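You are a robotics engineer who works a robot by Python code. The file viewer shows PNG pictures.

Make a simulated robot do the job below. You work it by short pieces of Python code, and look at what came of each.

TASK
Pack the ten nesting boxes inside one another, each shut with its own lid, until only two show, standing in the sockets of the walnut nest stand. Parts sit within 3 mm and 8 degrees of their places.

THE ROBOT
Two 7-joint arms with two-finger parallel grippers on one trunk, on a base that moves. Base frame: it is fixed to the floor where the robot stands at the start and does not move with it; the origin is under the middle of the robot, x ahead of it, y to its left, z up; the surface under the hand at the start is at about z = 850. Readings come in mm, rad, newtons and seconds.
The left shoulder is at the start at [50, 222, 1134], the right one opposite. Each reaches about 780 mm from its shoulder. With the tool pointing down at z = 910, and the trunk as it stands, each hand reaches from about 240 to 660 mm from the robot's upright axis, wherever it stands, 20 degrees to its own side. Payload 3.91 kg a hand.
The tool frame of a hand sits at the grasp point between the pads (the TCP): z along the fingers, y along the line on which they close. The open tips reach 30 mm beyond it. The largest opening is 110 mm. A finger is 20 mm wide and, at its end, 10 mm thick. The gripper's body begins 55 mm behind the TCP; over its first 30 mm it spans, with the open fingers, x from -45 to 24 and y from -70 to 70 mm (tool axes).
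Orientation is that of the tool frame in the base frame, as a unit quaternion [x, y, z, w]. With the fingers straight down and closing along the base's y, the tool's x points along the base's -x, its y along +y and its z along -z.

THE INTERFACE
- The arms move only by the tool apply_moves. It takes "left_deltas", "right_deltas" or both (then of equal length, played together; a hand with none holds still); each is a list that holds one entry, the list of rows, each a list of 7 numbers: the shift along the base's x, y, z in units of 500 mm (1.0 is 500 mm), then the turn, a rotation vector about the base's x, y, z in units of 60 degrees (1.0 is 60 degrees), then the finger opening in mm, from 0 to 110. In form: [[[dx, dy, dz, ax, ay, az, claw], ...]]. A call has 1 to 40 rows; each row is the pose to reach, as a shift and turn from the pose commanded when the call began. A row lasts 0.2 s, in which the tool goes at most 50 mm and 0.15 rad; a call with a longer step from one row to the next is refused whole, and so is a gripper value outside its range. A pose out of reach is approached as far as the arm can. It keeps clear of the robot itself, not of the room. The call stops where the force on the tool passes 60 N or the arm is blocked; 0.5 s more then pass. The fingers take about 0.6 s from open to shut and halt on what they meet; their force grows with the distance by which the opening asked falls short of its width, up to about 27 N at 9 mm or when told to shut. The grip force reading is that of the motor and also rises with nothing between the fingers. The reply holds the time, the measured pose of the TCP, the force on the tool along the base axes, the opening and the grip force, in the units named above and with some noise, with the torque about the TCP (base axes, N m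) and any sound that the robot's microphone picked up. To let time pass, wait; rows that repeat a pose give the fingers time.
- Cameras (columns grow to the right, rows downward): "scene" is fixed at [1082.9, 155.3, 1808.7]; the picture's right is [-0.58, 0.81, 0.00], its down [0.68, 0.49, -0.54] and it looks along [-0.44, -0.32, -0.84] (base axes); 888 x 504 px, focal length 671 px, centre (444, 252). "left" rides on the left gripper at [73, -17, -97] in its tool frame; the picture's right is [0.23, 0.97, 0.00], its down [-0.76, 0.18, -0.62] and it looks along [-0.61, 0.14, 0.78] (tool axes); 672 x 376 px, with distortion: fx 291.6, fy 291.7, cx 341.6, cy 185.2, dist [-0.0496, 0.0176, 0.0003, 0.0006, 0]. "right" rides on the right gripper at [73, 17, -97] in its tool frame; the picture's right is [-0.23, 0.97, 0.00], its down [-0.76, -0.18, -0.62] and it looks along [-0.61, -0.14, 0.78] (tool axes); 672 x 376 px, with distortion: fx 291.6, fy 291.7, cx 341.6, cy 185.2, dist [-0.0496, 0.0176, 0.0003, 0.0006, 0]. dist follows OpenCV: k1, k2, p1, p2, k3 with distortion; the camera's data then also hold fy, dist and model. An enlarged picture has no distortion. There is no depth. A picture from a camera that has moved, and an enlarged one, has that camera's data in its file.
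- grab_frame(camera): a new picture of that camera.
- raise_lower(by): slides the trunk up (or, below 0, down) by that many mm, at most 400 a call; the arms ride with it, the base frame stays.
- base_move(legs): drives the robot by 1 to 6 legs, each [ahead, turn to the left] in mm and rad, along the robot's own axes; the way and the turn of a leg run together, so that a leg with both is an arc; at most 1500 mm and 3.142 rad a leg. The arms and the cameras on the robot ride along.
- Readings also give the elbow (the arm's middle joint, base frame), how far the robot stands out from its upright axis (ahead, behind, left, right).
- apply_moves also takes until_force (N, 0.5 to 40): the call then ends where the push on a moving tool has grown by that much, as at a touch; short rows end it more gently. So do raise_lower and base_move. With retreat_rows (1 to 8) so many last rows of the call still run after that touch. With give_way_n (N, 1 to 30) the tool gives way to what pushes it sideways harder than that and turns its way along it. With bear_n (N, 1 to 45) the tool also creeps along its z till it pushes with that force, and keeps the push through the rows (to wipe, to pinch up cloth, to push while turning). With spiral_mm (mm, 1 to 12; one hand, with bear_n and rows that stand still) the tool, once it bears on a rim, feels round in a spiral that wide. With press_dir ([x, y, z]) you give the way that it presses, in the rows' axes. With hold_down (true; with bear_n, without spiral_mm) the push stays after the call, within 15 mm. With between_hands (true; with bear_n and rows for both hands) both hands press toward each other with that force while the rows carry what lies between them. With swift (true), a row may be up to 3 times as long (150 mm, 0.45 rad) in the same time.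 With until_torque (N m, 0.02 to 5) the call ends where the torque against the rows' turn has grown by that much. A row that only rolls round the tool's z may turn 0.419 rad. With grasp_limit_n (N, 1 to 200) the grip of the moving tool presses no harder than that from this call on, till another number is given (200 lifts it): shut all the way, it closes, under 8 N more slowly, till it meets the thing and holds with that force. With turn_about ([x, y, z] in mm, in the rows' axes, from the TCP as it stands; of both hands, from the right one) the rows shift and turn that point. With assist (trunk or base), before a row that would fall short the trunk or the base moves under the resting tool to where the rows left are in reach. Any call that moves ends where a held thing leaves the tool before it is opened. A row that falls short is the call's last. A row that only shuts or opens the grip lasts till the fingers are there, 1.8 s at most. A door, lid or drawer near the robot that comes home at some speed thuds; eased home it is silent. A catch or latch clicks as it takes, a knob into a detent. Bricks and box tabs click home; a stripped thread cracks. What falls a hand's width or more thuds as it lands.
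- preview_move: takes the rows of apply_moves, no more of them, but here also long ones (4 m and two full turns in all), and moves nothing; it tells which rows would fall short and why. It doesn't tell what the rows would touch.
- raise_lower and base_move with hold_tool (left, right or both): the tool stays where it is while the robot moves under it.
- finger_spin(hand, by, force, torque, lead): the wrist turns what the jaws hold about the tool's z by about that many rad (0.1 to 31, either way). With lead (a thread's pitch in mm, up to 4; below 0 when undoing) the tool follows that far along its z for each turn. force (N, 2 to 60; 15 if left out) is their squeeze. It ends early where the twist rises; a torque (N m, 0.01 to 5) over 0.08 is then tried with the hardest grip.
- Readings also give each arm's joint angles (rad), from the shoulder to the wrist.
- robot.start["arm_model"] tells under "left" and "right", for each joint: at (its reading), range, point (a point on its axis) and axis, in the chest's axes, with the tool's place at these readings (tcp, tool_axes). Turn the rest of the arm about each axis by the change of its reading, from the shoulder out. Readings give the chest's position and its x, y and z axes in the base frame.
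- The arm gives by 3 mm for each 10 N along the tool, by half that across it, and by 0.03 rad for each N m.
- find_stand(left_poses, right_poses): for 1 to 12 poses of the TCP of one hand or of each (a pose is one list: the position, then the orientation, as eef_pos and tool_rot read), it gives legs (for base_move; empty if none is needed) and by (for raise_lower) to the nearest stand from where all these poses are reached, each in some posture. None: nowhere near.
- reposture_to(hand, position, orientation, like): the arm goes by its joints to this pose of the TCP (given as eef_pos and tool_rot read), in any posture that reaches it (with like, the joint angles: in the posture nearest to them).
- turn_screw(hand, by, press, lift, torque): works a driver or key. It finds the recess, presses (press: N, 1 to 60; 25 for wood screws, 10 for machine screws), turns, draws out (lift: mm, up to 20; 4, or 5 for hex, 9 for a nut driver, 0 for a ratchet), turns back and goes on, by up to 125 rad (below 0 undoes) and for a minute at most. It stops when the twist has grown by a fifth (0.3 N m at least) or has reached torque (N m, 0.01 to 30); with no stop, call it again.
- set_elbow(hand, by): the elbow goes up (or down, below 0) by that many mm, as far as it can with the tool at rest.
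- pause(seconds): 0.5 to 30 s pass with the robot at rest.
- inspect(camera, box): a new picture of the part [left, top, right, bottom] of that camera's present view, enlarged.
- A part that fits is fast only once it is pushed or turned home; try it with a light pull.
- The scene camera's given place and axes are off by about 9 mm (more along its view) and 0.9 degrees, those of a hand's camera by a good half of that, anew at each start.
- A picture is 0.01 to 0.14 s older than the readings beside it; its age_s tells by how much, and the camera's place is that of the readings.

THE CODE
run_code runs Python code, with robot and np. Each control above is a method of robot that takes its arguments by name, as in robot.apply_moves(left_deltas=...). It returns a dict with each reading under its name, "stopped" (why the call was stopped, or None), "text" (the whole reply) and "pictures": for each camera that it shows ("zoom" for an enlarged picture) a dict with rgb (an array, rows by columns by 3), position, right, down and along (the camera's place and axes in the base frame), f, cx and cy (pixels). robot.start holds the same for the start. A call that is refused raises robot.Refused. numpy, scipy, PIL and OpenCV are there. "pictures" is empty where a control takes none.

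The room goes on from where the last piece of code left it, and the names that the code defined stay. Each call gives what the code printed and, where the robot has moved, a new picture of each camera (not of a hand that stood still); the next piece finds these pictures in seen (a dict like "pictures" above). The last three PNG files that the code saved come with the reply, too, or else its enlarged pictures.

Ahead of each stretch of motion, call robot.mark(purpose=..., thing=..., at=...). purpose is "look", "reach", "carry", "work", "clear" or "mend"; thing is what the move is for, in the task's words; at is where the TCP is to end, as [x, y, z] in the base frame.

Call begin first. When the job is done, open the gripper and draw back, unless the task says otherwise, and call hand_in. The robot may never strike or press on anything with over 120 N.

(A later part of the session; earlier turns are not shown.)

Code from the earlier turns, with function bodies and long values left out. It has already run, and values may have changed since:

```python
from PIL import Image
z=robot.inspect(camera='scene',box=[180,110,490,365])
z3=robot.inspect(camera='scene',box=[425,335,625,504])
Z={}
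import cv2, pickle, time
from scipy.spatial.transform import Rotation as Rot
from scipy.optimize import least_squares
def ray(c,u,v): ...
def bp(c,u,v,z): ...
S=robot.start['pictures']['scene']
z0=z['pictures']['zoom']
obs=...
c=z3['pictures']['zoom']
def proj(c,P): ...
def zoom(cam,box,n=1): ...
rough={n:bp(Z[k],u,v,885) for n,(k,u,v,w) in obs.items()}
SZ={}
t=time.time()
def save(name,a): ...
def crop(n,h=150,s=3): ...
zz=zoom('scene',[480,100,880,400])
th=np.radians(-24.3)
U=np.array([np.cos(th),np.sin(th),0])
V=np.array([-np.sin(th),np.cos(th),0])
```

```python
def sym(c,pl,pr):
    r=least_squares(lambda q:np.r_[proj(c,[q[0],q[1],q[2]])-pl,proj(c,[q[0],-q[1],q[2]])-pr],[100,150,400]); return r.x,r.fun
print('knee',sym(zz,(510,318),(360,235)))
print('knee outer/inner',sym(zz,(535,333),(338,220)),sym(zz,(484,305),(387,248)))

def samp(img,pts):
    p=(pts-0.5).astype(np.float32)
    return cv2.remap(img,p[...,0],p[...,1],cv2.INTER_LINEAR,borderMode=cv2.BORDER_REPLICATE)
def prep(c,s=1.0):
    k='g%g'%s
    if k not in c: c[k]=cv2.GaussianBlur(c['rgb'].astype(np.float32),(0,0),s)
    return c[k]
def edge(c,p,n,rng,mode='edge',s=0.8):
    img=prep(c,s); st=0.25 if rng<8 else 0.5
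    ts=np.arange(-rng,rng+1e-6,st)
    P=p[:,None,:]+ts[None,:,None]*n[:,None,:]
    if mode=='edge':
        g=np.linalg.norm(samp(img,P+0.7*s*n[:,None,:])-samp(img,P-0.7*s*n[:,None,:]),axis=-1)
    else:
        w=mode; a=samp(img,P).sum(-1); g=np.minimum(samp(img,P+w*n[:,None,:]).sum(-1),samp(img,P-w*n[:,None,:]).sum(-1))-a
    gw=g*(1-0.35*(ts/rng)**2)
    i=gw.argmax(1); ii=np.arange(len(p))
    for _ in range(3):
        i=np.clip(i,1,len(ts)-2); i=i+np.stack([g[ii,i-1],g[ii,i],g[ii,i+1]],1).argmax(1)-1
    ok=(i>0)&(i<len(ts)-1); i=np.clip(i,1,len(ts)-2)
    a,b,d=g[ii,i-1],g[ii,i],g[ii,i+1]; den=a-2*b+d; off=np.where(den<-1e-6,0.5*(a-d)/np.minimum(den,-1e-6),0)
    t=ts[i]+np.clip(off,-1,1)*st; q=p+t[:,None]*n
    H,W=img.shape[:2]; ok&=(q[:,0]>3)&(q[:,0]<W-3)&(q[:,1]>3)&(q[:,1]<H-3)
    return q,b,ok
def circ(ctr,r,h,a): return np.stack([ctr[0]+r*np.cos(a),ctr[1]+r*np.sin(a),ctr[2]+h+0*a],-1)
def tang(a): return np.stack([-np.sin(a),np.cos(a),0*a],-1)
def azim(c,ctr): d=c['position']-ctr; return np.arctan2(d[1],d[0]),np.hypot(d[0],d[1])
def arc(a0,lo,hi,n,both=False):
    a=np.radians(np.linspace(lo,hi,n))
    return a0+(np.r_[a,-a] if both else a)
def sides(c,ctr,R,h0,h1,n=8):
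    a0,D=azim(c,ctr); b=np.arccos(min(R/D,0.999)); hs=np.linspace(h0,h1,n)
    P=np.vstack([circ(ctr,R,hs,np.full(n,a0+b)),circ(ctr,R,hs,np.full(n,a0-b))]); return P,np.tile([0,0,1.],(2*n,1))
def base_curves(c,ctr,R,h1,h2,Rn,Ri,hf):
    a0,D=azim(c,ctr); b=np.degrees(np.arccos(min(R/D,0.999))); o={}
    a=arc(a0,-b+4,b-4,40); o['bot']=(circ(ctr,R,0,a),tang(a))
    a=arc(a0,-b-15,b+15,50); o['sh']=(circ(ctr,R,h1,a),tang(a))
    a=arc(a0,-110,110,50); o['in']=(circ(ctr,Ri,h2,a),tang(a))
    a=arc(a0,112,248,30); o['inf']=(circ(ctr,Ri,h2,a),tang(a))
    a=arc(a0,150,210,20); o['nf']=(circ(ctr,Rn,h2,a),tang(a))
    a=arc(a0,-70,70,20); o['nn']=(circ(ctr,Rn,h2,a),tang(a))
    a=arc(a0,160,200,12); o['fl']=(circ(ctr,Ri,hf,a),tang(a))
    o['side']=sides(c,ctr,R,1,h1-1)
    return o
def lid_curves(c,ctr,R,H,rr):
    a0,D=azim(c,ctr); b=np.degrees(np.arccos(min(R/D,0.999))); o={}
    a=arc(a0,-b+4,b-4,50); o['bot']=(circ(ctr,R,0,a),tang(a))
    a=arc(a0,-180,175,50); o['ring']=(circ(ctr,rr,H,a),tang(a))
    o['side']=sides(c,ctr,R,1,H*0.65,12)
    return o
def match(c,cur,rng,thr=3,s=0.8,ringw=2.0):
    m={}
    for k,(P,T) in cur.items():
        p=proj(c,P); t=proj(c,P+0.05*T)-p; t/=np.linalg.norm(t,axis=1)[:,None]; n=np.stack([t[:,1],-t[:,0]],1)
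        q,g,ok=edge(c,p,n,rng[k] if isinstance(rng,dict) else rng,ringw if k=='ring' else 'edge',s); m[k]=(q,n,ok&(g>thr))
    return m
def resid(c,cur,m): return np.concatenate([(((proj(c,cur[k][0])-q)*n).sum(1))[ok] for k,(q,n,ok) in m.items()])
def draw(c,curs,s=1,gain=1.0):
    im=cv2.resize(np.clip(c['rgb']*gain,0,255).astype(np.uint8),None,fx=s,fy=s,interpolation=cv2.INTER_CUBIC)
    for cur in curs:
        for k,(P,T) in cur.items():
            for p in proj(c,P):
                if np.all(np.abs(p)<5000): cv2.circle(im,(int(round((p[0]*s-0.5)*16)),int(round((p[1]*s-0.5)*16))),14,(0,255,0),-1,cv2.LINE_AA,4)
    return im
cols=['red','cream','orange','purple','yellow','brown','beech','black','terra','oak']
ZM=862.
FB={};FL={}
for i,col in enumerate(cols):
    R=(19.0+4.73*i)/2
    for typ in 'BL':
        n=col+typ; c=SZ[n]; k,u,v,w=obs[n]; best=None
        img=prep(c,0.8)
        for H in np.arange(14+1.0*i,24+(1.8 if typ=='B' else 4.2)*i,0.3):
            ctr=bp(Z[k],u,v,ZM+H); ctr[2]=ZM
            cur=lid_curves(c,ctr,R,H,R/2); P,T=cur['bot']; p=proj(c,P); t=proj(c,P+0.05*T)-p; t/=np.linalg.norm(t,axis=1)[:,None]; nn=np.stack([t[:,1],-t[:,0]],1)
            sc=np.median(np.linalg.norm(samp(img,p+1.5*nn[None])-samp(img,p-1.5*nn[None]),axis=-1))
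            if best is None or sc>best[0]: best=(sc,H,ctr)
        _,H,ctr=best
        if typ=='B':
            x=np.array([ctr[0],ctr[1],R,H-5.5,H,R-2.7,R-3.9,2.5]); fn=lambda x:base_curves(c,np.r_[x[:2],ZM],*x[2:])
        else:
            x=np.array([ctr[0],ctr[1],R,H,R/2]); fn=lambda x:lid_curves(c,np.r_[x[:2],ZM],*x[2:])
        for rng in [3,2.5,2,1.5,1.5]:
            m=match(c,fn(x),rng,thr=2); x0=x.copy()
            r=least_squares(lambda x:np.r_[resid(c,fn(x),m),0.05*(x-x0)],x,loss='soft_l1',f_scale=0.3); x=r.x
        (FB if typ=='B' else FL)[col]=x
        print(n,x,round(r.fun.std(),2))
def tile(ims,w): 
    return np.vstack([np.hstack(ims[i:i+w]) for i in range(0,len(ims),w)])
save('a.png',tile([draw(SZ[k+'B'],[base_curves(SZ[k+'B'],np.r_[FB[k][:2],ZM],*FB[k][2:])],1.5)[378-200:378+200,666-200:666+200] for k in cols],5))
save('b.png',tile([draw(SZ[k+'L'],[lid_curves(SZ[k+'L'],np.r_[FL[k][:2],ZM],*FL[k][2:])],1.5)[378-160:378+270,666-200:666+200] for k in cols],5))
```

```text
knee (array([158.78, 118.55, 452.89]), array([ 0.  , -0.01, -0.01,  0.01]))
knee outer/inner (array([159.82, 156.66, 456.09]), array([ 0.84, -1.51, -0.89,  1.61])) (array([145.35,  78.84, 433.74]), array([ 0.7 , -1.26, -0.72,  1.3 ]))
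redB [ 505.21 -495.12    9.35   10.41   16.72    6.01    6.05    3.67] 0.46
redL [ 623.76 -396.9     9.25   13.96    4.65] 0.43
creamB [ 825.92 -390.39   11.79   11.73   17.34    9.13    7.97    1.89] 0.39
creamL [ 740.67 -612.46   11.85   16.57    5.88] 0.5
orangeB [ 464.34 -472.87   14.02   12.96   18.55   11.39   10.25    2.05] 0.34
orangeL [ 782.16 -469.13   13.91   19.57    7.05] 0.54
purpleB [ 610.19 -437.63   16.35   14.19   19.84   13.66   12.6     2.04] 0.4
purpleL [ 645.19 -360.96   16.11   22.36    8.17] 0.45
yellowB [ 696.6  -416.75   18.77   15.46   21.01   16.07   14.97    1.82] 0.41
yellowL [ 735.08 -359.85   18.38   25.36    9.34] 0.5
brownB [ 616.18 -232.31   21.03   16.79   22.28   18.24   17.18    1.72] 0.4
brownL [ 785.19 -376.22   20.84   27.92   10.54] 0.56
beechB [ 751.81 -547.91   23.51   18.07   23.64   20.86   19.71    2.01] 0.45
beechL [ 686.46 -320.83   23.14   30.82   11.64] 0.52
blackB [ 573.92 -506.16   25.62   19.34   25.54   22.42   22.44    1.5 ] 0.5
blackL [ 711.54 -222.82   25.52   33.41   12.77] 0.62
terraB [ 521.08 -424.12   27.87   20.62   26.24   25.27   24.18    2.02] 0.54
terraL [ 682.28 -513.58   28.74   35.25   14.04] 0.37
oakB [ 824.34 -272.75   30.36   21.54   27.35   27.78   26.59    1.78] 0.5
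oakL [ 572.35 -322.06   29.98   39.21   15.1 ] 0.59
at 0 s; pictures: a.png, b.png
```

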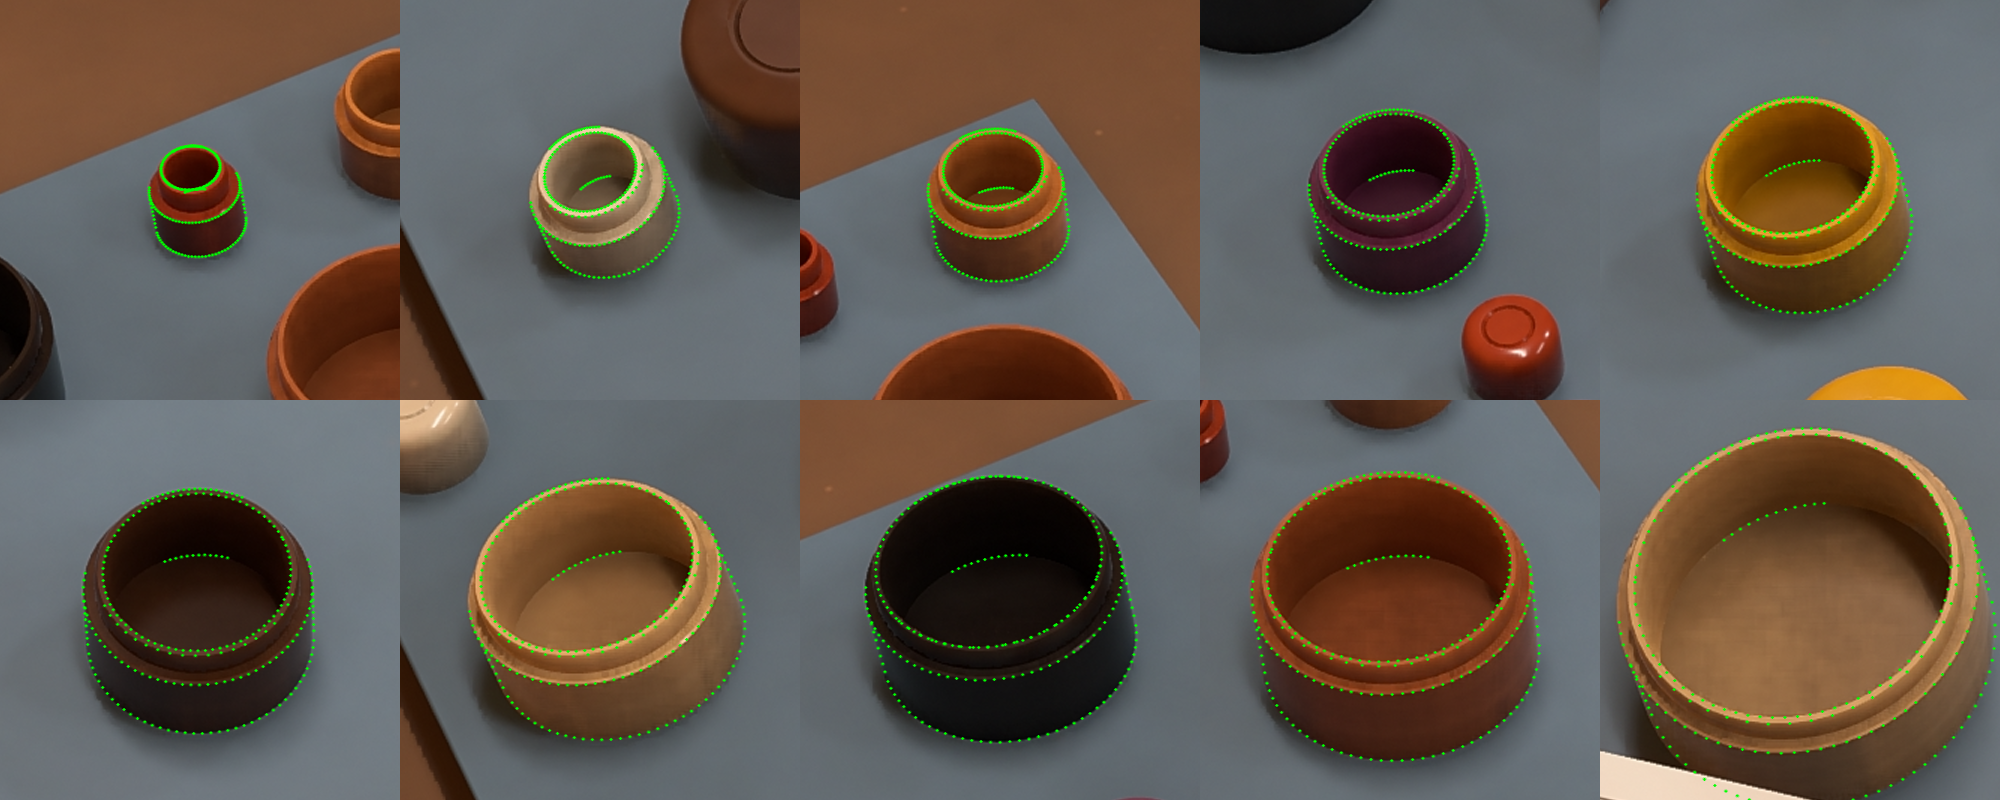

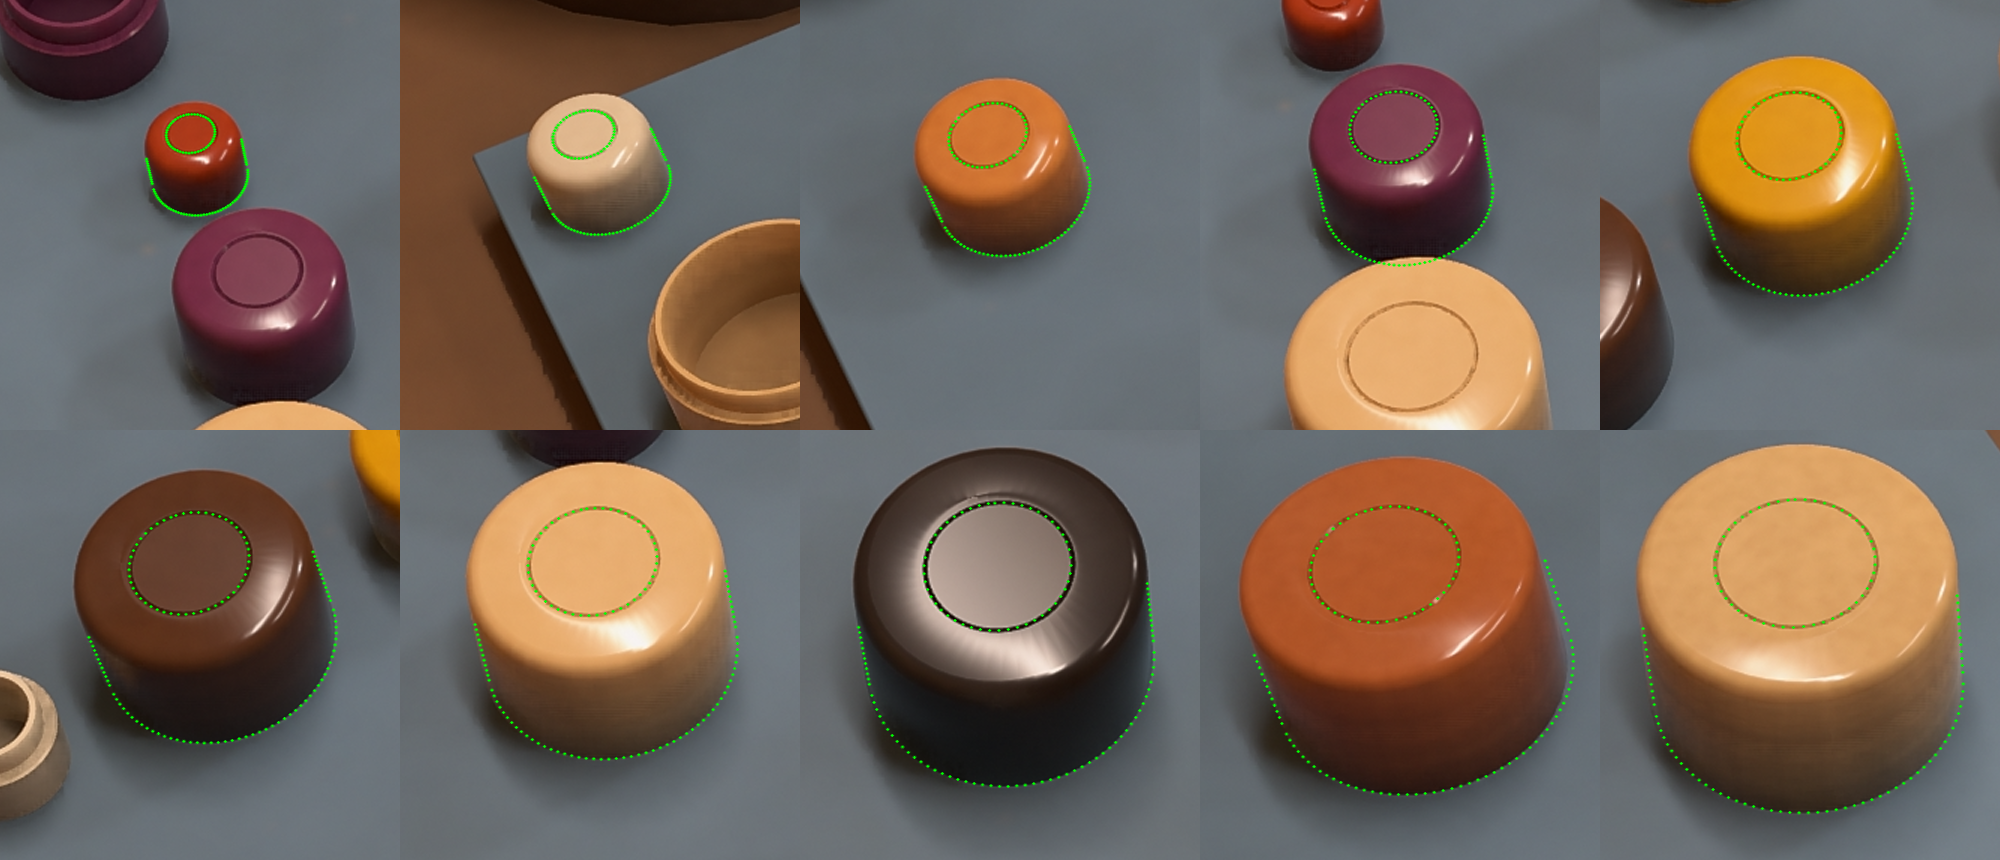

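```python
for i in range(5):
    g=robot.grab_frame(camera='right'); p=g['pictures']['right']; print(p['position'],p['along']*1000,p['right']*1000)
print(g['text'], g.keys())
def quat(yaw,tilt=0):
    return (Rot.from_euler('z',yaw,degrees=True)*Rot.from_euler('y',-tilt,degrees=True)*Rot.from_quat([0,1,0,0])).as_quat()
POS={k+'B':FB[k][:2].copy() for k in cols}; POS.update({k+'L':FL[k][:2].copy() for k in cols})
th=np.radians(-23.7); U=np.array([np.cos(th),np.sin(th),0]); V=np.array([-np.sin(th),np.cos(th),0])
for n,p in POS.items(): print(n,round(p@U[:2]),round(p@V[:2]))
P=lambda n,z=880,yaw=-24:[float(a) for a in [*POS[n],z,*quat(yaw)]]
POS['sockS']=np.array([755,8.]);POS['sockL']=np.array([755,115.])
print(robot.find_stand(right_poses=[P(n) for n in ['creamL','creamB','oakB','orangeB','brownB','beechB']])['text'])
print(robot.find_stand(right_poses=[P(n) for n in ['creamL','creamB','oakB','orangeB','brownB','beechB']]+[P('sockS',930,20)])['text'])
print(robot.find_stand(right_poses=[P(n) for n in ['creamL','creamB','oakB','orangeB','brownB','beechB']]+[P('sockS',930,20),P('sockL',930,20)])['text'])
print(robot.find_stand(right_poses=[P(n) for n in ['creamL','creamB','oakB','orangeB','brownB','beechB']],left_poses=[P('sockS',930),P('sockL',930),P('oakB'),P('oakL')])['text'])
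a=zoom('right',[0,0,672,200]);save('a.png',a['rgb'])
a=zoom('left',[170,0,500,200]);save('b.png',a['rgb'])
a=zoom('scene',[250,330,480,504])
print('card',[bp(a,*p,zz_) for p,zz_ in [((510,110),850),((745,504),850),((167,295),850)]])
for h in [1000,1030,1060,1090]: print(bp(a,136,22,h), bp(a,375,504,h))
```

```text
[ 262.7 -331.5 1097.7] [ 607.9 -141.9 -781.2] [225.2 974.3  -1.7]
[ 262.7 -331.5 1097.7] [ 607.9 -141.9 -781.2] [225.2 974.3  -1.7]
[ 262.7 -331.5 1097.7] [ 607.9 -141.9 -781.2] [225.2 974.3  -1.7]
[ 262.7 -331.5 1097.7] [ 607.9 -141.9 -781.2] [225.2 974.3  -1.7]
[ 262.7 -331.5 1097.7] [ 607.9 -141.9 -781.2] [225.2 974.3  -1.7]
taken dict_keys(['stopped', 'text', 'taken', 'pictures'])
redB 662 -250
creamB 913 -25
orangeB 615 -246
purpleB 735 -155
yellowB 805 -102
brownB 658 35
beechB 909 -200
blackB 729 -233
terraB 648 -179
oakB 864 82
redL 731 -113
creamL 924 -263
orangeL 905 -115
purpleL 736 -71
yellowL 818 -34
brownL 870 -29
beechL 758 -18
blackL 741 82
terraL 831 -196
oakL 654 -65
legs: [[0.0, -0.785], [212.1, 0.0], [0.0, 1.833]]
by: 0.0
legs: [[0.0, -0.785], [212.1, 0.0], [0.0, 1.833]]
by: 0.0
legs: [[0.0, -0.785], [212.1, 0.0], [0.0, 1.833]]
by: 0.0
legs: None
by: None
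card [array([ 801.17, -152.18,  850.  ]), array([893.3 ,  61.51, 850.  ]), array([ 979.07, -230.32,  850.  ])]
[ 910.96 -269.85 1000.  ] [1008.82  -43.68 1000.  ]
[ 917.34 -254.08 1030.  ] [1011.57  -36.3  1030.  ]
[ 923.71 -238.31 1060.  ] [1014.32  -28.92 1060.  ]
[ 930.09 -222.53 1090.  ] [1017.06  -21.54 1090.  ]
at 0 s; pictures: scene, a.png, b.png
```

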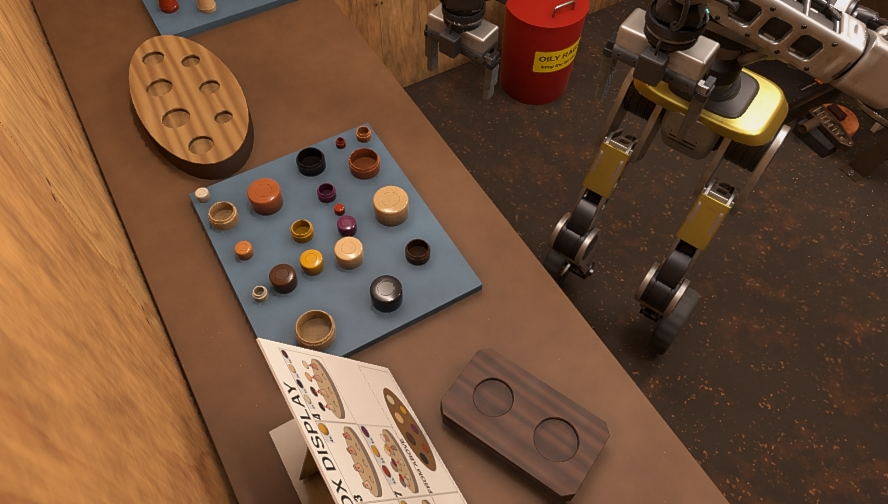

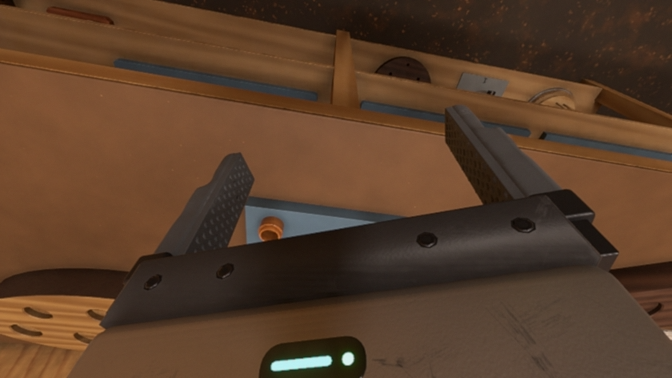

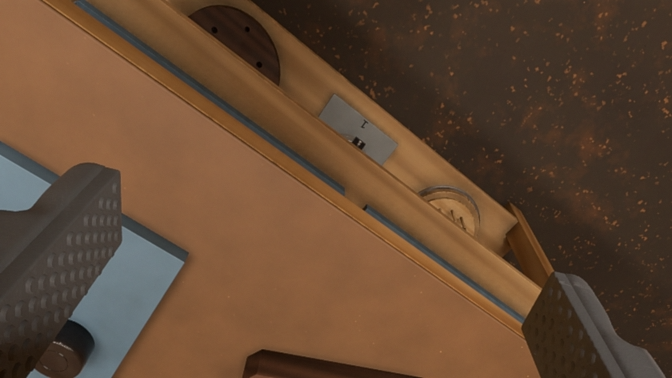

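```python
def handbox(cam,c,P,half):
    c0={k:v for k,v in c.items()}
    u,v=proj(c0,P); hw=max(half*672/378,56); hh=hw*378/672
    u=np.clip(u,hw,672-hw); v=np.clip(v,hh,376-hh)
    return [u-hw,v-hh,u+hw,v+hh]
R0=robot.start['pictures']['right']; L0=robot.start['pictures']['left']
f1=zoom('right',[150,130,310,220],2); f2=zoom('right',[400,85,560,175],2)
o0=zoom('right',[212,183,324,246],2)
save('a.png',np.vstack([np.hstack([cv2.resize(f1['rgb']*1.8,None,fx=1.5,fy=1.5),cv2.resize(f2['rgb']*1.8,None,fx=1.5,fy=1.5)])]))
sg=zoom('scene',[390,25,538,109],2); sg2=zoom('scene',[570,65,718,149],2)
save('b.png',np.hstack([sg['rgb'],sg2['rgb']])*1.8)
def toolT(r,h='right'): return np.array(r[h+'_eef_pos'],float),Rot.from_quat(r[h+'_tool_rot']).as_matrix()
p,M=toolT(robot.start)
tips=np.array([[x,y,30] for y in (-55,55) for x in (-10,10)])
print(proj(f1,p+tips@M.T)*1.5,proj(f2,p+tips@M.T)*1.5+[1008,0],proj(sg,p+tips@M.T))
p,M=toolT(robot.start,'left');print(proj(sg2,p+tips@M.T)+[888,0])
print({k:v for k,v in f1.items() if k!='rgb'})
LZ={}
for n in ['oakL','purpleB','redL','purpleL','yellowB','terraB']:
    LZ[n]=zoom('left',handbox('left',L0,np.r_[POS[n],875],40),2)
LZ['stand']=zoom('left',[270,180,410,258],2)
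save('c.png',tile([LZ[n]['rgb'] for n in ['oakL','purpleB','yellowB','stand']],2))
print(bp(zz,548,378,100),bp(zz,505,425,0))
```

```text
[[ 632.93  296.27]
 [ 531.39  107.34]
 [1903.53   53.09]
 [1907.06 -180.9 ]] [[  86.95  576.59]
 [ -13.76  389.21]
 [1347.12  335.41]
 [1350.62  103.33]] [[243.75 286.24]
 [282.94 248.77]
 [548.92 438.81]
 [586.99 399.09]]
[[1064.2   205.33]
 [1106.09  154.52]
 [1510.36  415.45]
 [1549.46  360.56]]
{'position': array([ 262.7, -331.5, 1097.7]), 'right': array([ 0.23,  0.97, -0.  ]), 'down': array([ 0.76, -0.17,  0.62]), 'along': array([ 0.61, -0.14, -0.78]), 'f': 1193.4, 'cx': 801.4, 'cy': 231.5, 'age_s': 0.04}
[-12.73 212.04 100.  ] [ 51.02 193.06   0.  ]
at 0 s; pictures: b.png, c.png
```

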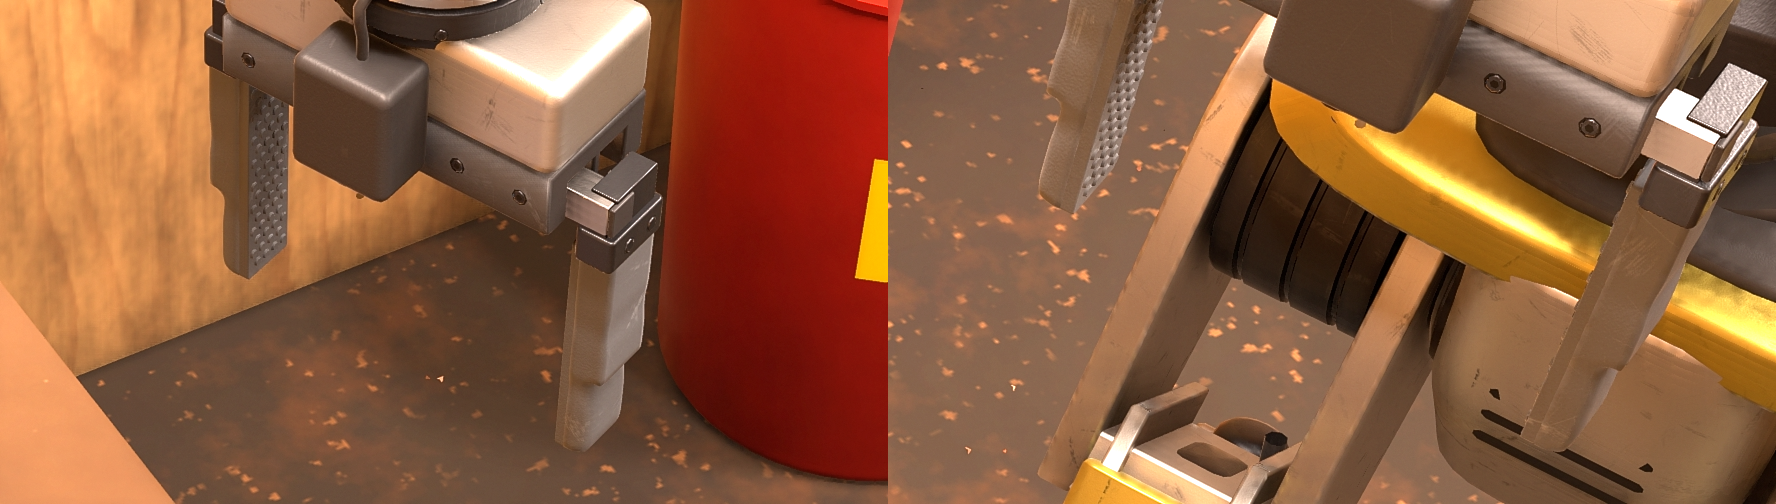

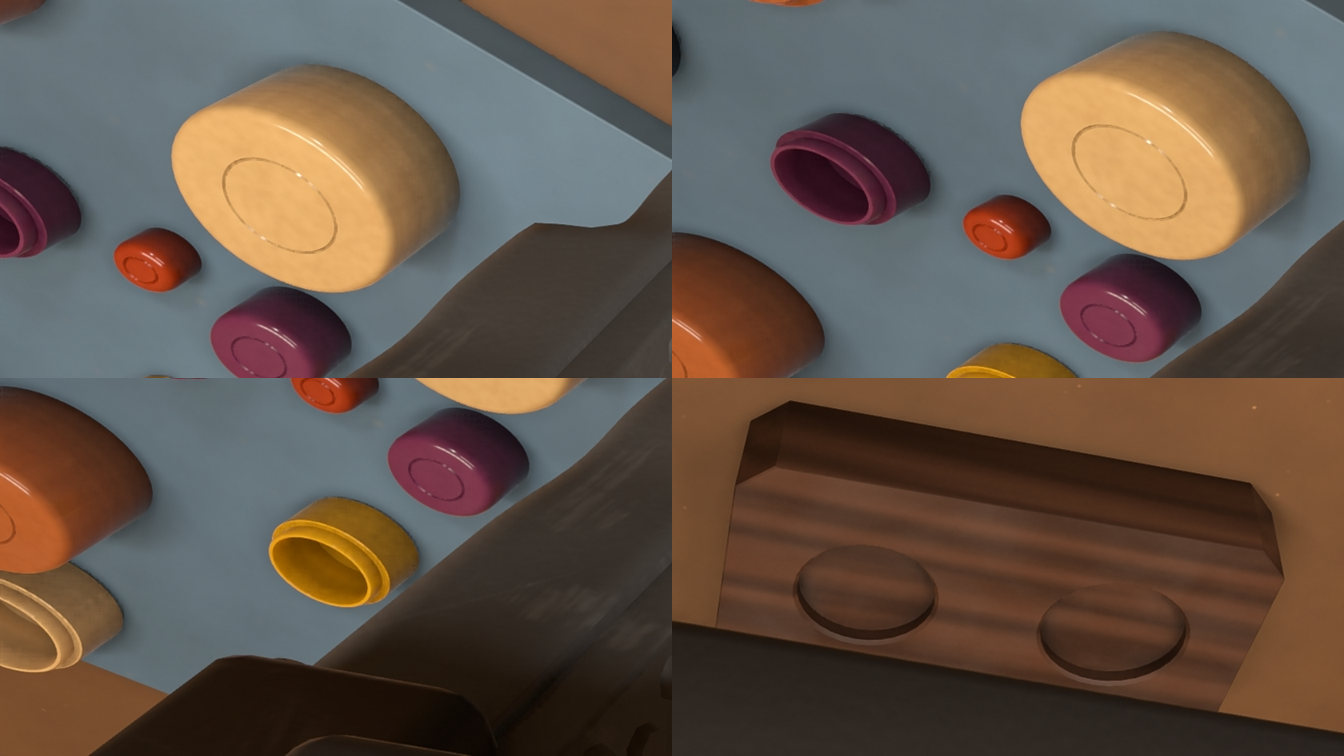

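```python
save('a.png',np.vstack([cv2.resize(f1['rgb']*1.8,None,fx=2,fy=2),cv2.resize(f2['rgb']*1.8,None,fx=2,fy=2)]))
AM=robot.start['arm_model']['right']; at=np.array(AM['at']); PT=np.array(AM['point']); AX=np.array(AM['axis']); RG=np.array(AM['range'])
AX/=np.linalg.norm(AX,axis=1)[:,None]
def rod(a,t):
    K=np.array([[0,-a[2],a[1]],[a[2],0,-a[0]],[-a[1],a[0],0]]); return np.eye(3)+np.sin(t)*K+(1-np.cos(t))*K@K
def fk(q):
    R=np.eye(3);t=np.zeros(3);pts=[]
    for i in range(7):
        pts.append(R@PT[i]+t)
        Ri=rod(AX[i],q[i]-at[i]); t=t+R@(PT[i]-Ri@PT[i]); R=R@Ri
    return R@np.array(AM['tcp'])+t,R@np.array(AM['tool_axes']).T,np.array(pts)
for e in [0.035,0.3,0.6,0.9,2.0,2.3,2.513]:
    q=at.copy();q[3]=e;_,_,pts=fk(q);print(e,np.linalg.norm(pts[5]-pts[1]))
def shoulder(x,y,h): 
    h=np.radians(h); return np.array([x,y])+np.array([[np.cos(h),-np.sin(h)],[np.sin(h),np.cos(h)]])@[50,-222]
for st in [(202,-74,35),(190,-90,40),(178,-106,45),(150,-150,60),(205,-60,30)]:
    s=shoulder(*st); rel=np.radians(st[2]+23.7); ur=np.array(st[:2])@U[:2]
    print(st,s,'knee',ur+215*np.cos(rel)+160*np.sin(rel),'wheel',ur+100*np.cos(rel)+225*np.sin(rel),{n:int(np.linalg.norm(POS[n]-s)) for n in ['creamL','creamB','beechB','oakL','brownB','terraB','orangeB','sockS','sockL']})
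RAD={k:9.35+2.32*i for i,k in enumerate(cols)}
def clearance(n,yaw,present,extra=7):
    p=POS[n]; R=RAD[n[:-1]]; a=np.radians(yaw); ex=np.array([np.cos(a),np.sin(a)]); ey=np.array([-np.sin(a),np.cos(a)]); best=(99,'')
    for m in present:
        if m==n: continue
        d=POS[m]-p; dx=max(abs(d@ex)-11,0); dy=max(abs(d@ey)-(R+extra+13),0); c=np.hypot(dx,dy)-RAD[m[:-1]]
        if c<best[0]: best=(c,m)
    return best
present=[k+t for k in cols for t in 'BL']
yaws=list(range(-70,51,10)); print('        ',yaws)
pr=list(present)
for k in cols[0::2]+cols[1::2]:
    for t in 'LB':
        print((k+t).ljust(8),[int(clearance(k+t,y,pr)[0]) for y in yaws]); pr.remove(k+t)
```

```text
0.035 586.2422927555021
0.3 585.0333145990857
0.6 571.299411172974
0.9 544.7392291133924
2.0 350.15906437076796
2.3 275.86120059338543
2.513 219.26538007801682
(202, -74, 35) [ 370.29 -227.17] knee 463.1180012024761 wheel 458.913127294965 {'creamL': 534, 'creamB': 483, 'beechB': 498, 'oakL': 223, 'brownB': 245, 'terraB': 248, 'orangeB': 263, 'sockS': 450, 'sockL': 514}
(190, -90, 40) [ 371.   -227.92] knee 448.84932752210216 wheel 456.1677585522451 {'creamL': 533, 'creamB': 483, 'beechB': 497, 'oakL': 222, 'brownB': 245, 'terraB': 247, 'orangeB': 262, 'sockS': 450, 'sockL': 514}
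(178, -106, 45) [ 370.33 -227.62] knee 432.76401690535187 wheel 451.55005519402 {'creamL': 534, 'creamB': 483, 'beechB': 498, 'oakL': 222, 'brownB': 245, 'terraB': 247, 'orangeB': 262, 'sockS': 451, 'sockL': 515}
(150, -150, 60) [ 367.26 -217.7 ] knee 380.2681852567316 wheel 432.25620158584815 {'creamL': 543, 'creamB': 490, 'beechB': 506, 'oakL': 230, 'brownB': 249, 'terraB': 257, 'orangeB': 273, 'sockS': 448, 'sockL': 510}
(205, -60, 30) [ 359.3  -227.26] knee 468.05905683556233 wheel 452.36287961980565 {'creamL': 542, 'creamB': 494, 'beechB': 506, 'oakL': 233, 'brownB': 256, 'terraB': 254, 'orangeB': 267, 'sockS': 460, 'sockL': 523}
         [-70, -60, -50, -40, -30, -20, -10, 0, 10, 20, 30, 40, 50]
redL     [0, -4, -5, -4, -3, -4, -5, -4, -3, 0, 4, 9, 12]
redB     [9, 14, 15, 13, 13, 14, 15, 14, 11, 6, 2, 1, 2]
orangeL  [33, 29, 26, 25, 26, 27, 25, 25, 27, 30, 34, 39, 45]
orangeB  [11, 11, 12, 11, 11, 12, 15, 20, 25, 31, 34, 35, 34]
yellowL  [0, 7, 9, 11, 11, 9, 10, 14, 7, 2, 0, -3, -7]
yellowB  [33, 32, 33, 32, 30, 29, 31, 27, 22, 19, 19, 20, 20]
beechL   [0, -3, -2, -2, -3, 0, 6, 13, 20, 25, 28, 30, 29]
beechB   [18, 25, 20, 14, 9, 9, 10, 9, 9, 13, 10, 6, 4]
terraL   [35, 39, 45, 52, 60, 66, 58, 50, 44, 40, 39, 40, 39]
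terraB   [28, 34, 36, 34, 35, 35, 34, 28, 24, 22, 23, 23, 23]
creamL   [99, 99, 99, 99, 99, 99, 99, 99, 99, 99, 99, 99, 99]
creamB   [-4, 0, 5, 8, 10, 11, 10, 8, 5, 1, -3, -8, -11]
purpleL  [23, 29, 30, 30, 31, 31, 30, 30, 25, 20, 16, 14, 14]
purpleB  [20, 16, 14, 14, 15, 14, 14, 15, 18, 23, 29, 35, 39]
brownL   [49, 43, 40, 38, 38, 39, 38, 38, 40, 44, 49, 56, 63]
brownB   [27, 28, 28, 27, 28, 28, 27, 28, 31, 36, 43, 43, 37]
blackL   [55, 62, 69, 77, 81, 81, 78, 71, 64, 57, 51, 48, 46]
blackB   [99, 99, 99, 99, 99, 99, 99, 99, 99, 99, 99, 99, 99]
oakL     [99, 99, 99, 99, 99, 99, 99, 99, 99, 99, 99, 99, 99]
oakB     [99, 99, 99, 99, 99, 99, 99, 99, 99, 99, 99, 99, 99]
at 0 s; pictures: a.png
```

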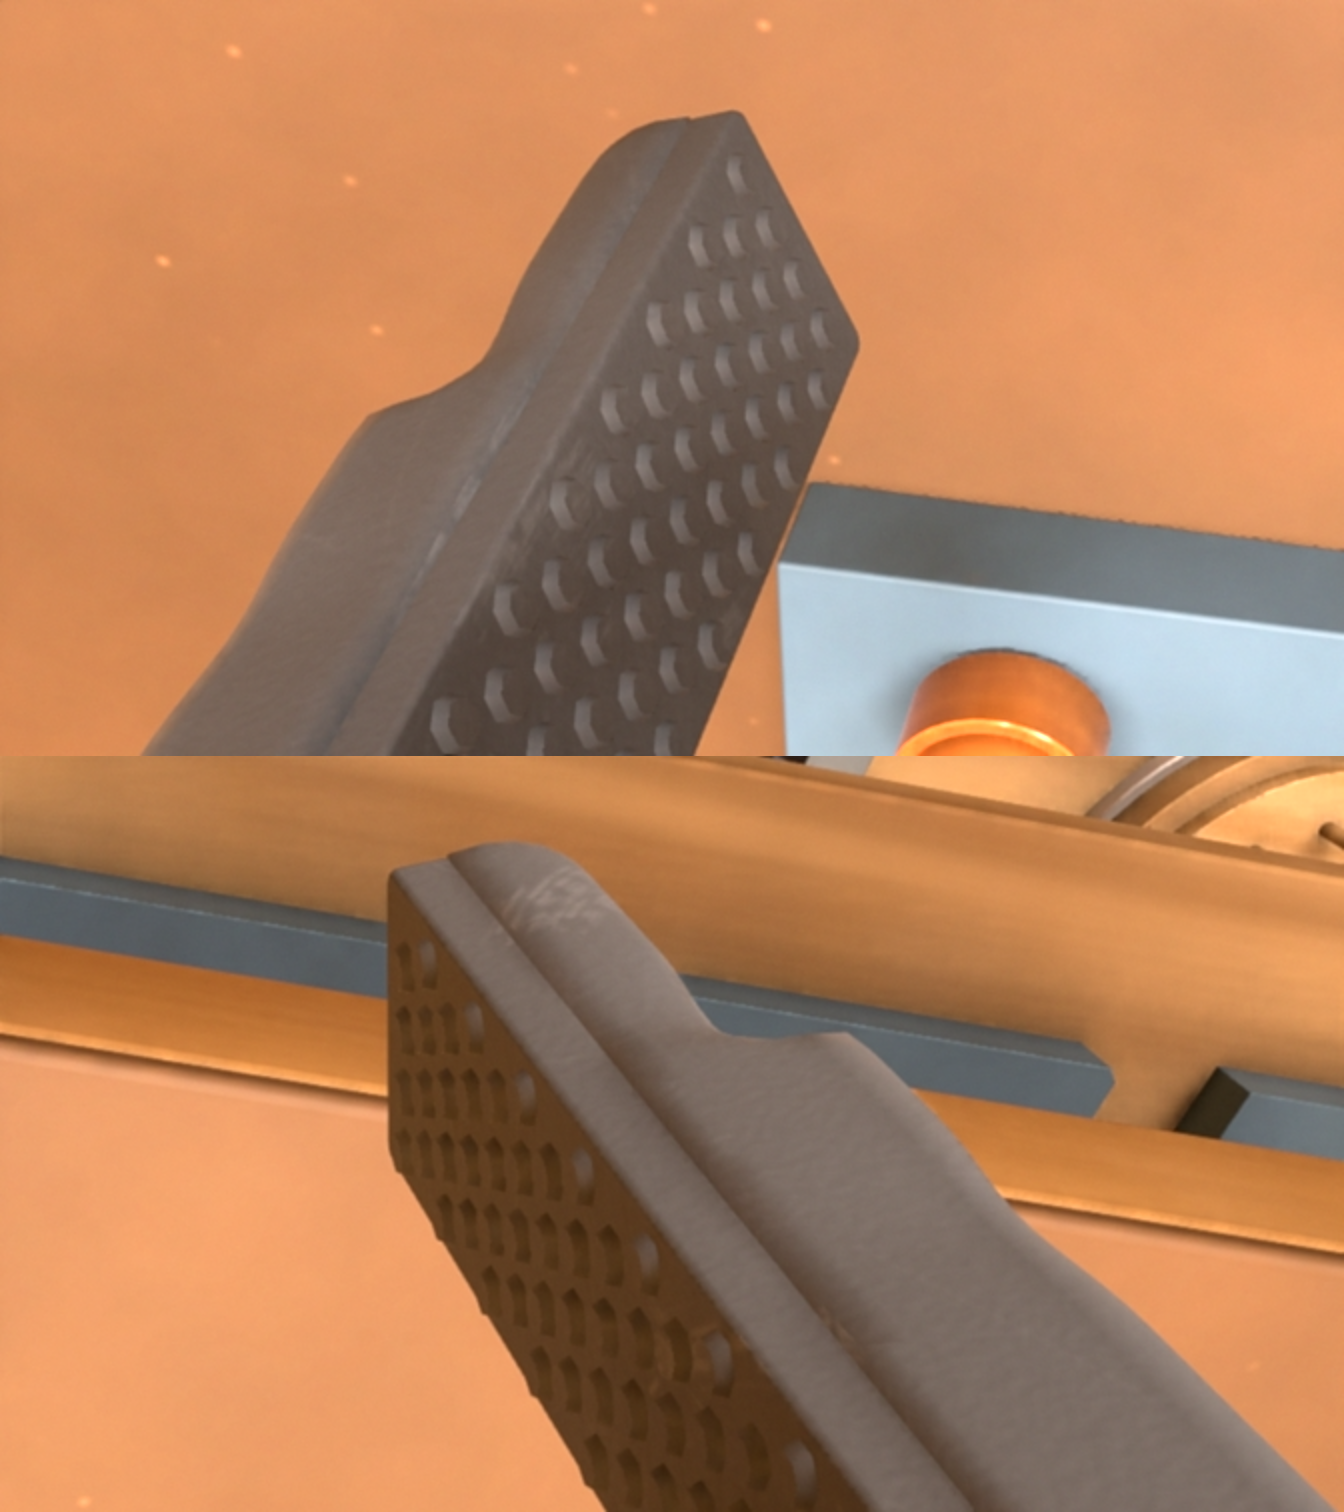

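```python
X={};PR={}
def addp(k,v,s,mean=None):
    X[k]=np.array(v,float); PR[k]=(np.array(v if mean is None else mean,float),np.broadcast_to(np.array(s,float),X[k].shape).copy())
addp('scene',np.zeros(6),[7,7,12,12,12,12])   # mm, mrad in camera axes
addp('right',np.zeros(6),[4,4,5,7,7,7]); addp('left',np.zeros(6),[4,4,5,7,7,7])
# R0 dR h0 dh neck wn wi hf H0 dH ringratio lidR-offset
addp('shape',[9.38,2.32,10.4,1.27,5.6,2.65,3.76,2.0,13.9,2.8,0.5,-0.1],[.5,.1,.5,.1,.5,.3,.3,.5,.5,.1,.02,.3])
addp('zm',[862.],15)
for n in present: addp(n,POS[n],30)
def dims(i,s=None):
    s=X['shape'] if s is None else s; R=s[0]+s[1]*i; h1=s[2]+s[3]*i
    return dict(R=R,h1=h1,h2=h1+s[4],Rn=R-s[5],Ri=R-s[6],hf=s[7],H=s[8]+s[9]*i,rr=R*s[10],RL=R+s[11])
def rv(v):
    t=np.linalg.norm(v); return np.eye(3) if t<1e-12 else rod(v/t,t)
STOP={}
def newstop(name,r,h='right'):
    STOP[name]=dict(T=toolT(r,h),op=r[h+'_opening'],r={k:v for k,v in r.items() if k!='pictures'}); addp('n_'+name,np.zeros(6),[.35,.35,.35,1.2,1.2,1.2])
def tool(stop,Y=None):
    Y=X if Y is None else Y; p,M=STOP[stop]['T']; n=Y['n_'+stop]; return p+n[:3],rv(n[3:]/1000)@M
def cam(c,Y=None):
    Y=X if Y is None else Y
    d=Y[c['cam']]; A=np.stack([c['right'],c['down'],c['along']],1); p=c['position']+A@d[:3]; A=A@rv(d[3:]/1000)
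    if c['cam']!='scene':
        n=Y['n_'+c['stop']]; p0=STOP[c['stop']]['T'][0]; Rn=rv(n[3:]/1000); p=p0+n[:3]+Rn@(p-p0); A=Rn@A
    o=dict(c); o.update(position=p,right=A[:,0],down=A[:,1],along=A[:,2]); return o
def ckeys(c): return [c['cam']]+([] if c['cam']=='scene' else ['n_'+c['stop']])
def mat_curves(cc,n,Y,key=None):
    d=dims(cols.index(n[:-1]),Y['shape']); ctr=np.r_[Y[key or n],Y['zm']]
    if n[-1]=='B':
        o=base_curves(cc,ctr,d['R'],d['h1'],d['h2'],d['Rn'],d['Ri'],d['hf'])
        a0,D=azim(cc,ctr)
        if (d['h2']-d['hf'])*(D+d['Ri'])/(cc['position'][2]-ctr[2])>1.7*d['Ri']: o['fl']=(o['fl'][0]*0+cc['position']+cc['along']+50*cc['right'],o['fl'][1])
        return o
    return lid_curves(cc,ctr,d['RL'],d['H'],d['rr'])
# occlusion tests
def occ_cyl(cp,P,ctr,R,H):
    d=cp-P; o=P-ctr; a=(d[:,:2]**2).sum(1); b=(o[:,:2]*d[:,:2]).sum(1); cc=(o[:,:2]**2).sum(1)-R*R; disc=b*b-a*cc
    s=np.sqrt(np.maximum(disc,0)); t0=np.maximum((-b-s)/a,np.maximum(-o[:,2]/d[:,2],0)); t1=np.minimum((-b+s)/a,(H-o[:,2])/d[:,2])
    return (disc>0)&(t1>t0)
def occ_box(cp,P,T,lo,hi):
    p,M=T; o=(P-p)@M; d=(cp-P)@M; d=np.where(np.abs(d)<1e-9,1e-9,d); a=(np.array(lo)-o)/d; b=(np.array(hi)-o)/d
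    return np.minimum(np.maximum(a,b).min(1),1)>np.maximum(np.minimum(a,b).max(1),0)
def occ_hand(cc,P,stop,fingers=True):
    T=tool(stop); w=STOP[stop]['op']/2; m=np.zeros(len(P),bool); cp=cc['position']
    bx=[([-17,-72,-85],[17,72,-53])]
    if cc['cam']=='scene': bx+=[([-48,-24,-110],[0,24,-55]),([-32,-70,-125],[32,70,-72]),([-45,-45,-260],[45,45,-120]),([30,-45,-125],[95,45,-75])]
    if fingers:
        for s in (1,-1):
            bx+=[([-11,min(s*(w-.7),s*(w+12)),-55],[11,max(s*(w-.7),s*(w+12)),31]),([-11,min(s*w,s*(w+19)),-55],[11,max(s*w,s*(w+19)),10])]
    for lo,hi in bx: m|=occ_box(cp,P,T,lo,hi)
    return m
TOP={}
def occ_all(cc,P,skip,stop,pres):
    m=np.zeros(len(P),bool)
    for n in pres:
        if n in skip: continue
        d=dims(cols.index(n[:-1])); m|=occ_cyl(cc['position'],P,np.r_[X[n],X['zm']],d['R']+0.7,TOP.get(n,d['h2'] if n[-1]=='B' else d['H'])+0.5)
    if stop: m|=occ_hand(cc,P,stop)
    return m
class Blk:
    def __init__(s,c,keys,fn,occ,sig=1.0,name=''):
        s.c=c;s.keys=list(dict.fromkeys(ckeys(c)+keys));s.fn=fn;s.occ=occ;s.sig=sig;s.name=name;s.m=None;s.sm=0.8 if c['cam']=='scene' else 1.0; prep(c,s.sm)
    def cur(s): cc=cam(s.c); return cc,s.fn(cc,X)
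    def scale(s):
        cc,cur=s.cur(); P=list(cur.values())[0][0].mean(0); return cc['f']/((P-cc['position'])@cc['along'])
    def match(s,mm,coarse=0):
        cc,cur=s.cur(); sc=s.scale(); vis={k:~s.occ(cc,P,k) for k,(P,T) in cur.items()}
        if coarse:
            P=np.vstack([cur[k][0][vis[k]] for k in cur]);T=np.vstack([cur[k][1][vis[k]] for k in cur])
            if len(P)>5:
                p=proj(cc,P); t=proj(cc,P+.05*T)-p; t/=np.linalg.norm(t,axis=1)[:,None]; n=np.stack([t[:,1],-t[:,0]],1)
                sh=np.zeros(2); rr=coarse*sc; img=prep(s.c,s.sm)
                for st in ([max(1,rr/25),1.] if rr>25 else [1.]):
                    g=np.arange(-rr,rr+.01,st); G=np.stack(np.meshgrid(g,g),-1).reshape(-1,2)+sh; Q=p[None]+G[:,None]; e=max(1.2,st*.7)
                    scs=np.sqrt(np.linalg.norm(samp(img,Q+e*n)-samp(img,Q-e*n),axis=-1)).mean(1); sh=G[scs.argmax()]; rr=2*st
                cc=dict(cc); cc['cx']+=sh[0]; cc['cy']+=sh[1]; s.sh=sh/sc
        s.m=match(cc,cur,max(1.5,mm*sc),thr=2.5,s=s.sm,ringw=max(2,0.55*sc))
        s.m={k:(q,n,ok&vis[k]) for k,(q,n,ok) in s.m.items()}; s.px=max(0.3,0.035*sc); return s
    def res(s,Y): cc=cam(s.c,Y); return resid(cc,s.fn(cc,Y),s.m)/s.px
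    def pic(s,k=1,gain=1.3):
        cc,cur=s.cur(); return draw(cc,[{a:(P[s.m[a][2]],T) for a,(P,T) in cur.items() if a in s.m}],k,gain)
def matblk(c,n,pres=None,key=None):
    pres=list(present if pres is None else pres)
    return Blk(c,['shape','zm',key or n],lambda cc,Y:mat_curves(cc,n,Y,key),lambda cc,P,k:occ_all(cc,P,[n],c.get('stop'),pres),name=c['cam']+':'+str(c.get('stop'))+':'+n)
COV={}
def solve(B,free=None,it=4):
    keys=[k for k in dict.fromkeys(k for b in B for k in b.keys) if free is None or k in free]; ix={};N=0
    for k in keys: ix[k]=np.arange(N,N+len(X[k])); N+=len(X[k])
    for _ in range(it):
        H=np.zeros((N,N));g=np.zeros(N)
        for k in keys: m,s=PR[k]; H[ix[k],ix[k]]+=1/s**2; g[ix[k]]+=(X[k]-m)/s**2
        L=[]
        for b in B:
            r=b.res(X); ks=[k for k in b.keys if k in ix]
            if len(r)==0 or not ks: continue
            if getattr(b,'Jc',None) is not None and b.Jc[0] is b.m and b.Jc[1]==ks: J=b.Jc[2]
            else:
                J=[]
                for k in ks:
                    for j in range(len(X[k])):
                        Y=dict(X); Y[k]=X[k].copy(); Y[k][j]+=1e-3; J.append((b.res(Y)-r)/1e-3)
                J=np.array(J).T; b.Jc=(b.m,ks,J)
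            L.append((r,J,np.concatenate([ix[k] for k in ks]),b.sig))
        dx=np.zeros(N)
        for inner in range(6):
            H2=H.copy();g2=g.copy()
            for r,J,I,sig in L:
                e=r+J@dx[I]; w=(1/np.sqrt(1+e*e) if inner<3 else 1/(1+e*e/2))/(3*sig)**2
                H2[np.ix_(I,I)]+=J.T@(J*w[:,None]); g2[I]+=J.T@(w*r)
            dx=-np.linalg.solve(H2,g2)
        for k in keys: X[k]=X[k]+dx[ix[k]]
    C=np.linalg.inv(H2); COV.clear(); COV.update(C=C,ix=ix)
def sd(k): return np.sqrt(np.diag(COV['C'])[COV['ix'][k]])
def rep(B):
    print('; '.join('%s n%d %.2f'%(b.name,len(r),np.median(np.abs(r))*b.px if len(r) else 0) for b in B for r in [b.res(X)]))
newstop('s0',robot.start); newstop('l0',robot.start,'left')
BS=[]
for n in present:
    SZ[n]['cam']='scene'; BS.append(matblk(SZ[n],n))
t=time.time()
for b in BS: b.match(0.5,coarse=2)
solve(BS,it=2)
for i in range(2):
    for b in BS: b.match(0.4)
    solve(BS,it=2)
rep(BS); print(time.time()-t)
for k in ['scene','shape','zm']: print(k,X[k],sd(k))
```

```text
scene:None:redB n226 0.15; scene:None:redL n108 0.17; scene:None:creamB n234 0.15; scene:None:creamL n122 0.22; scene:None:orangeB n238 0.15; scene:None:orangeL n122 0.18; scene:None:purpleB n237 0.15; scene:None:purpleL n97 0.13; scene:None:yellowB n236 0.16; scene:None:yellowL n121 0.18; scene:None:brownB n238 0.15; scene:None:brownL n117 0.14; scene:None:beechB n237 0.15; scene:None:beechL n124 0.18; scene:None:blackB n217 0.15; scene:None:blackL n124 0.10; scene:None:terraB n237 0.16; scene:None:terraL n119 0.16; scene:None:oakB n226 0.16; scene:None:oakL n121 0.12
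1.4824745655059814
scene [ -5.79   1.79  -2.65   7.05  10.72 -20.48] [ 5.84  5.71 10.53  1.08  4.89  7.52]
shape [ 9.41  2.33 10.46  1.26  5.62  2.67  3.79  1.99 13.88  2.78  0.5  -0.1 ] [0.1  0.02 0.12 0.02 0.07 0.04 0.04 0.07 0.16 0.03 0.   0.02]
zm [862.99] [9.77]
at 0 s; pictures: none, as the robot has not moved
```

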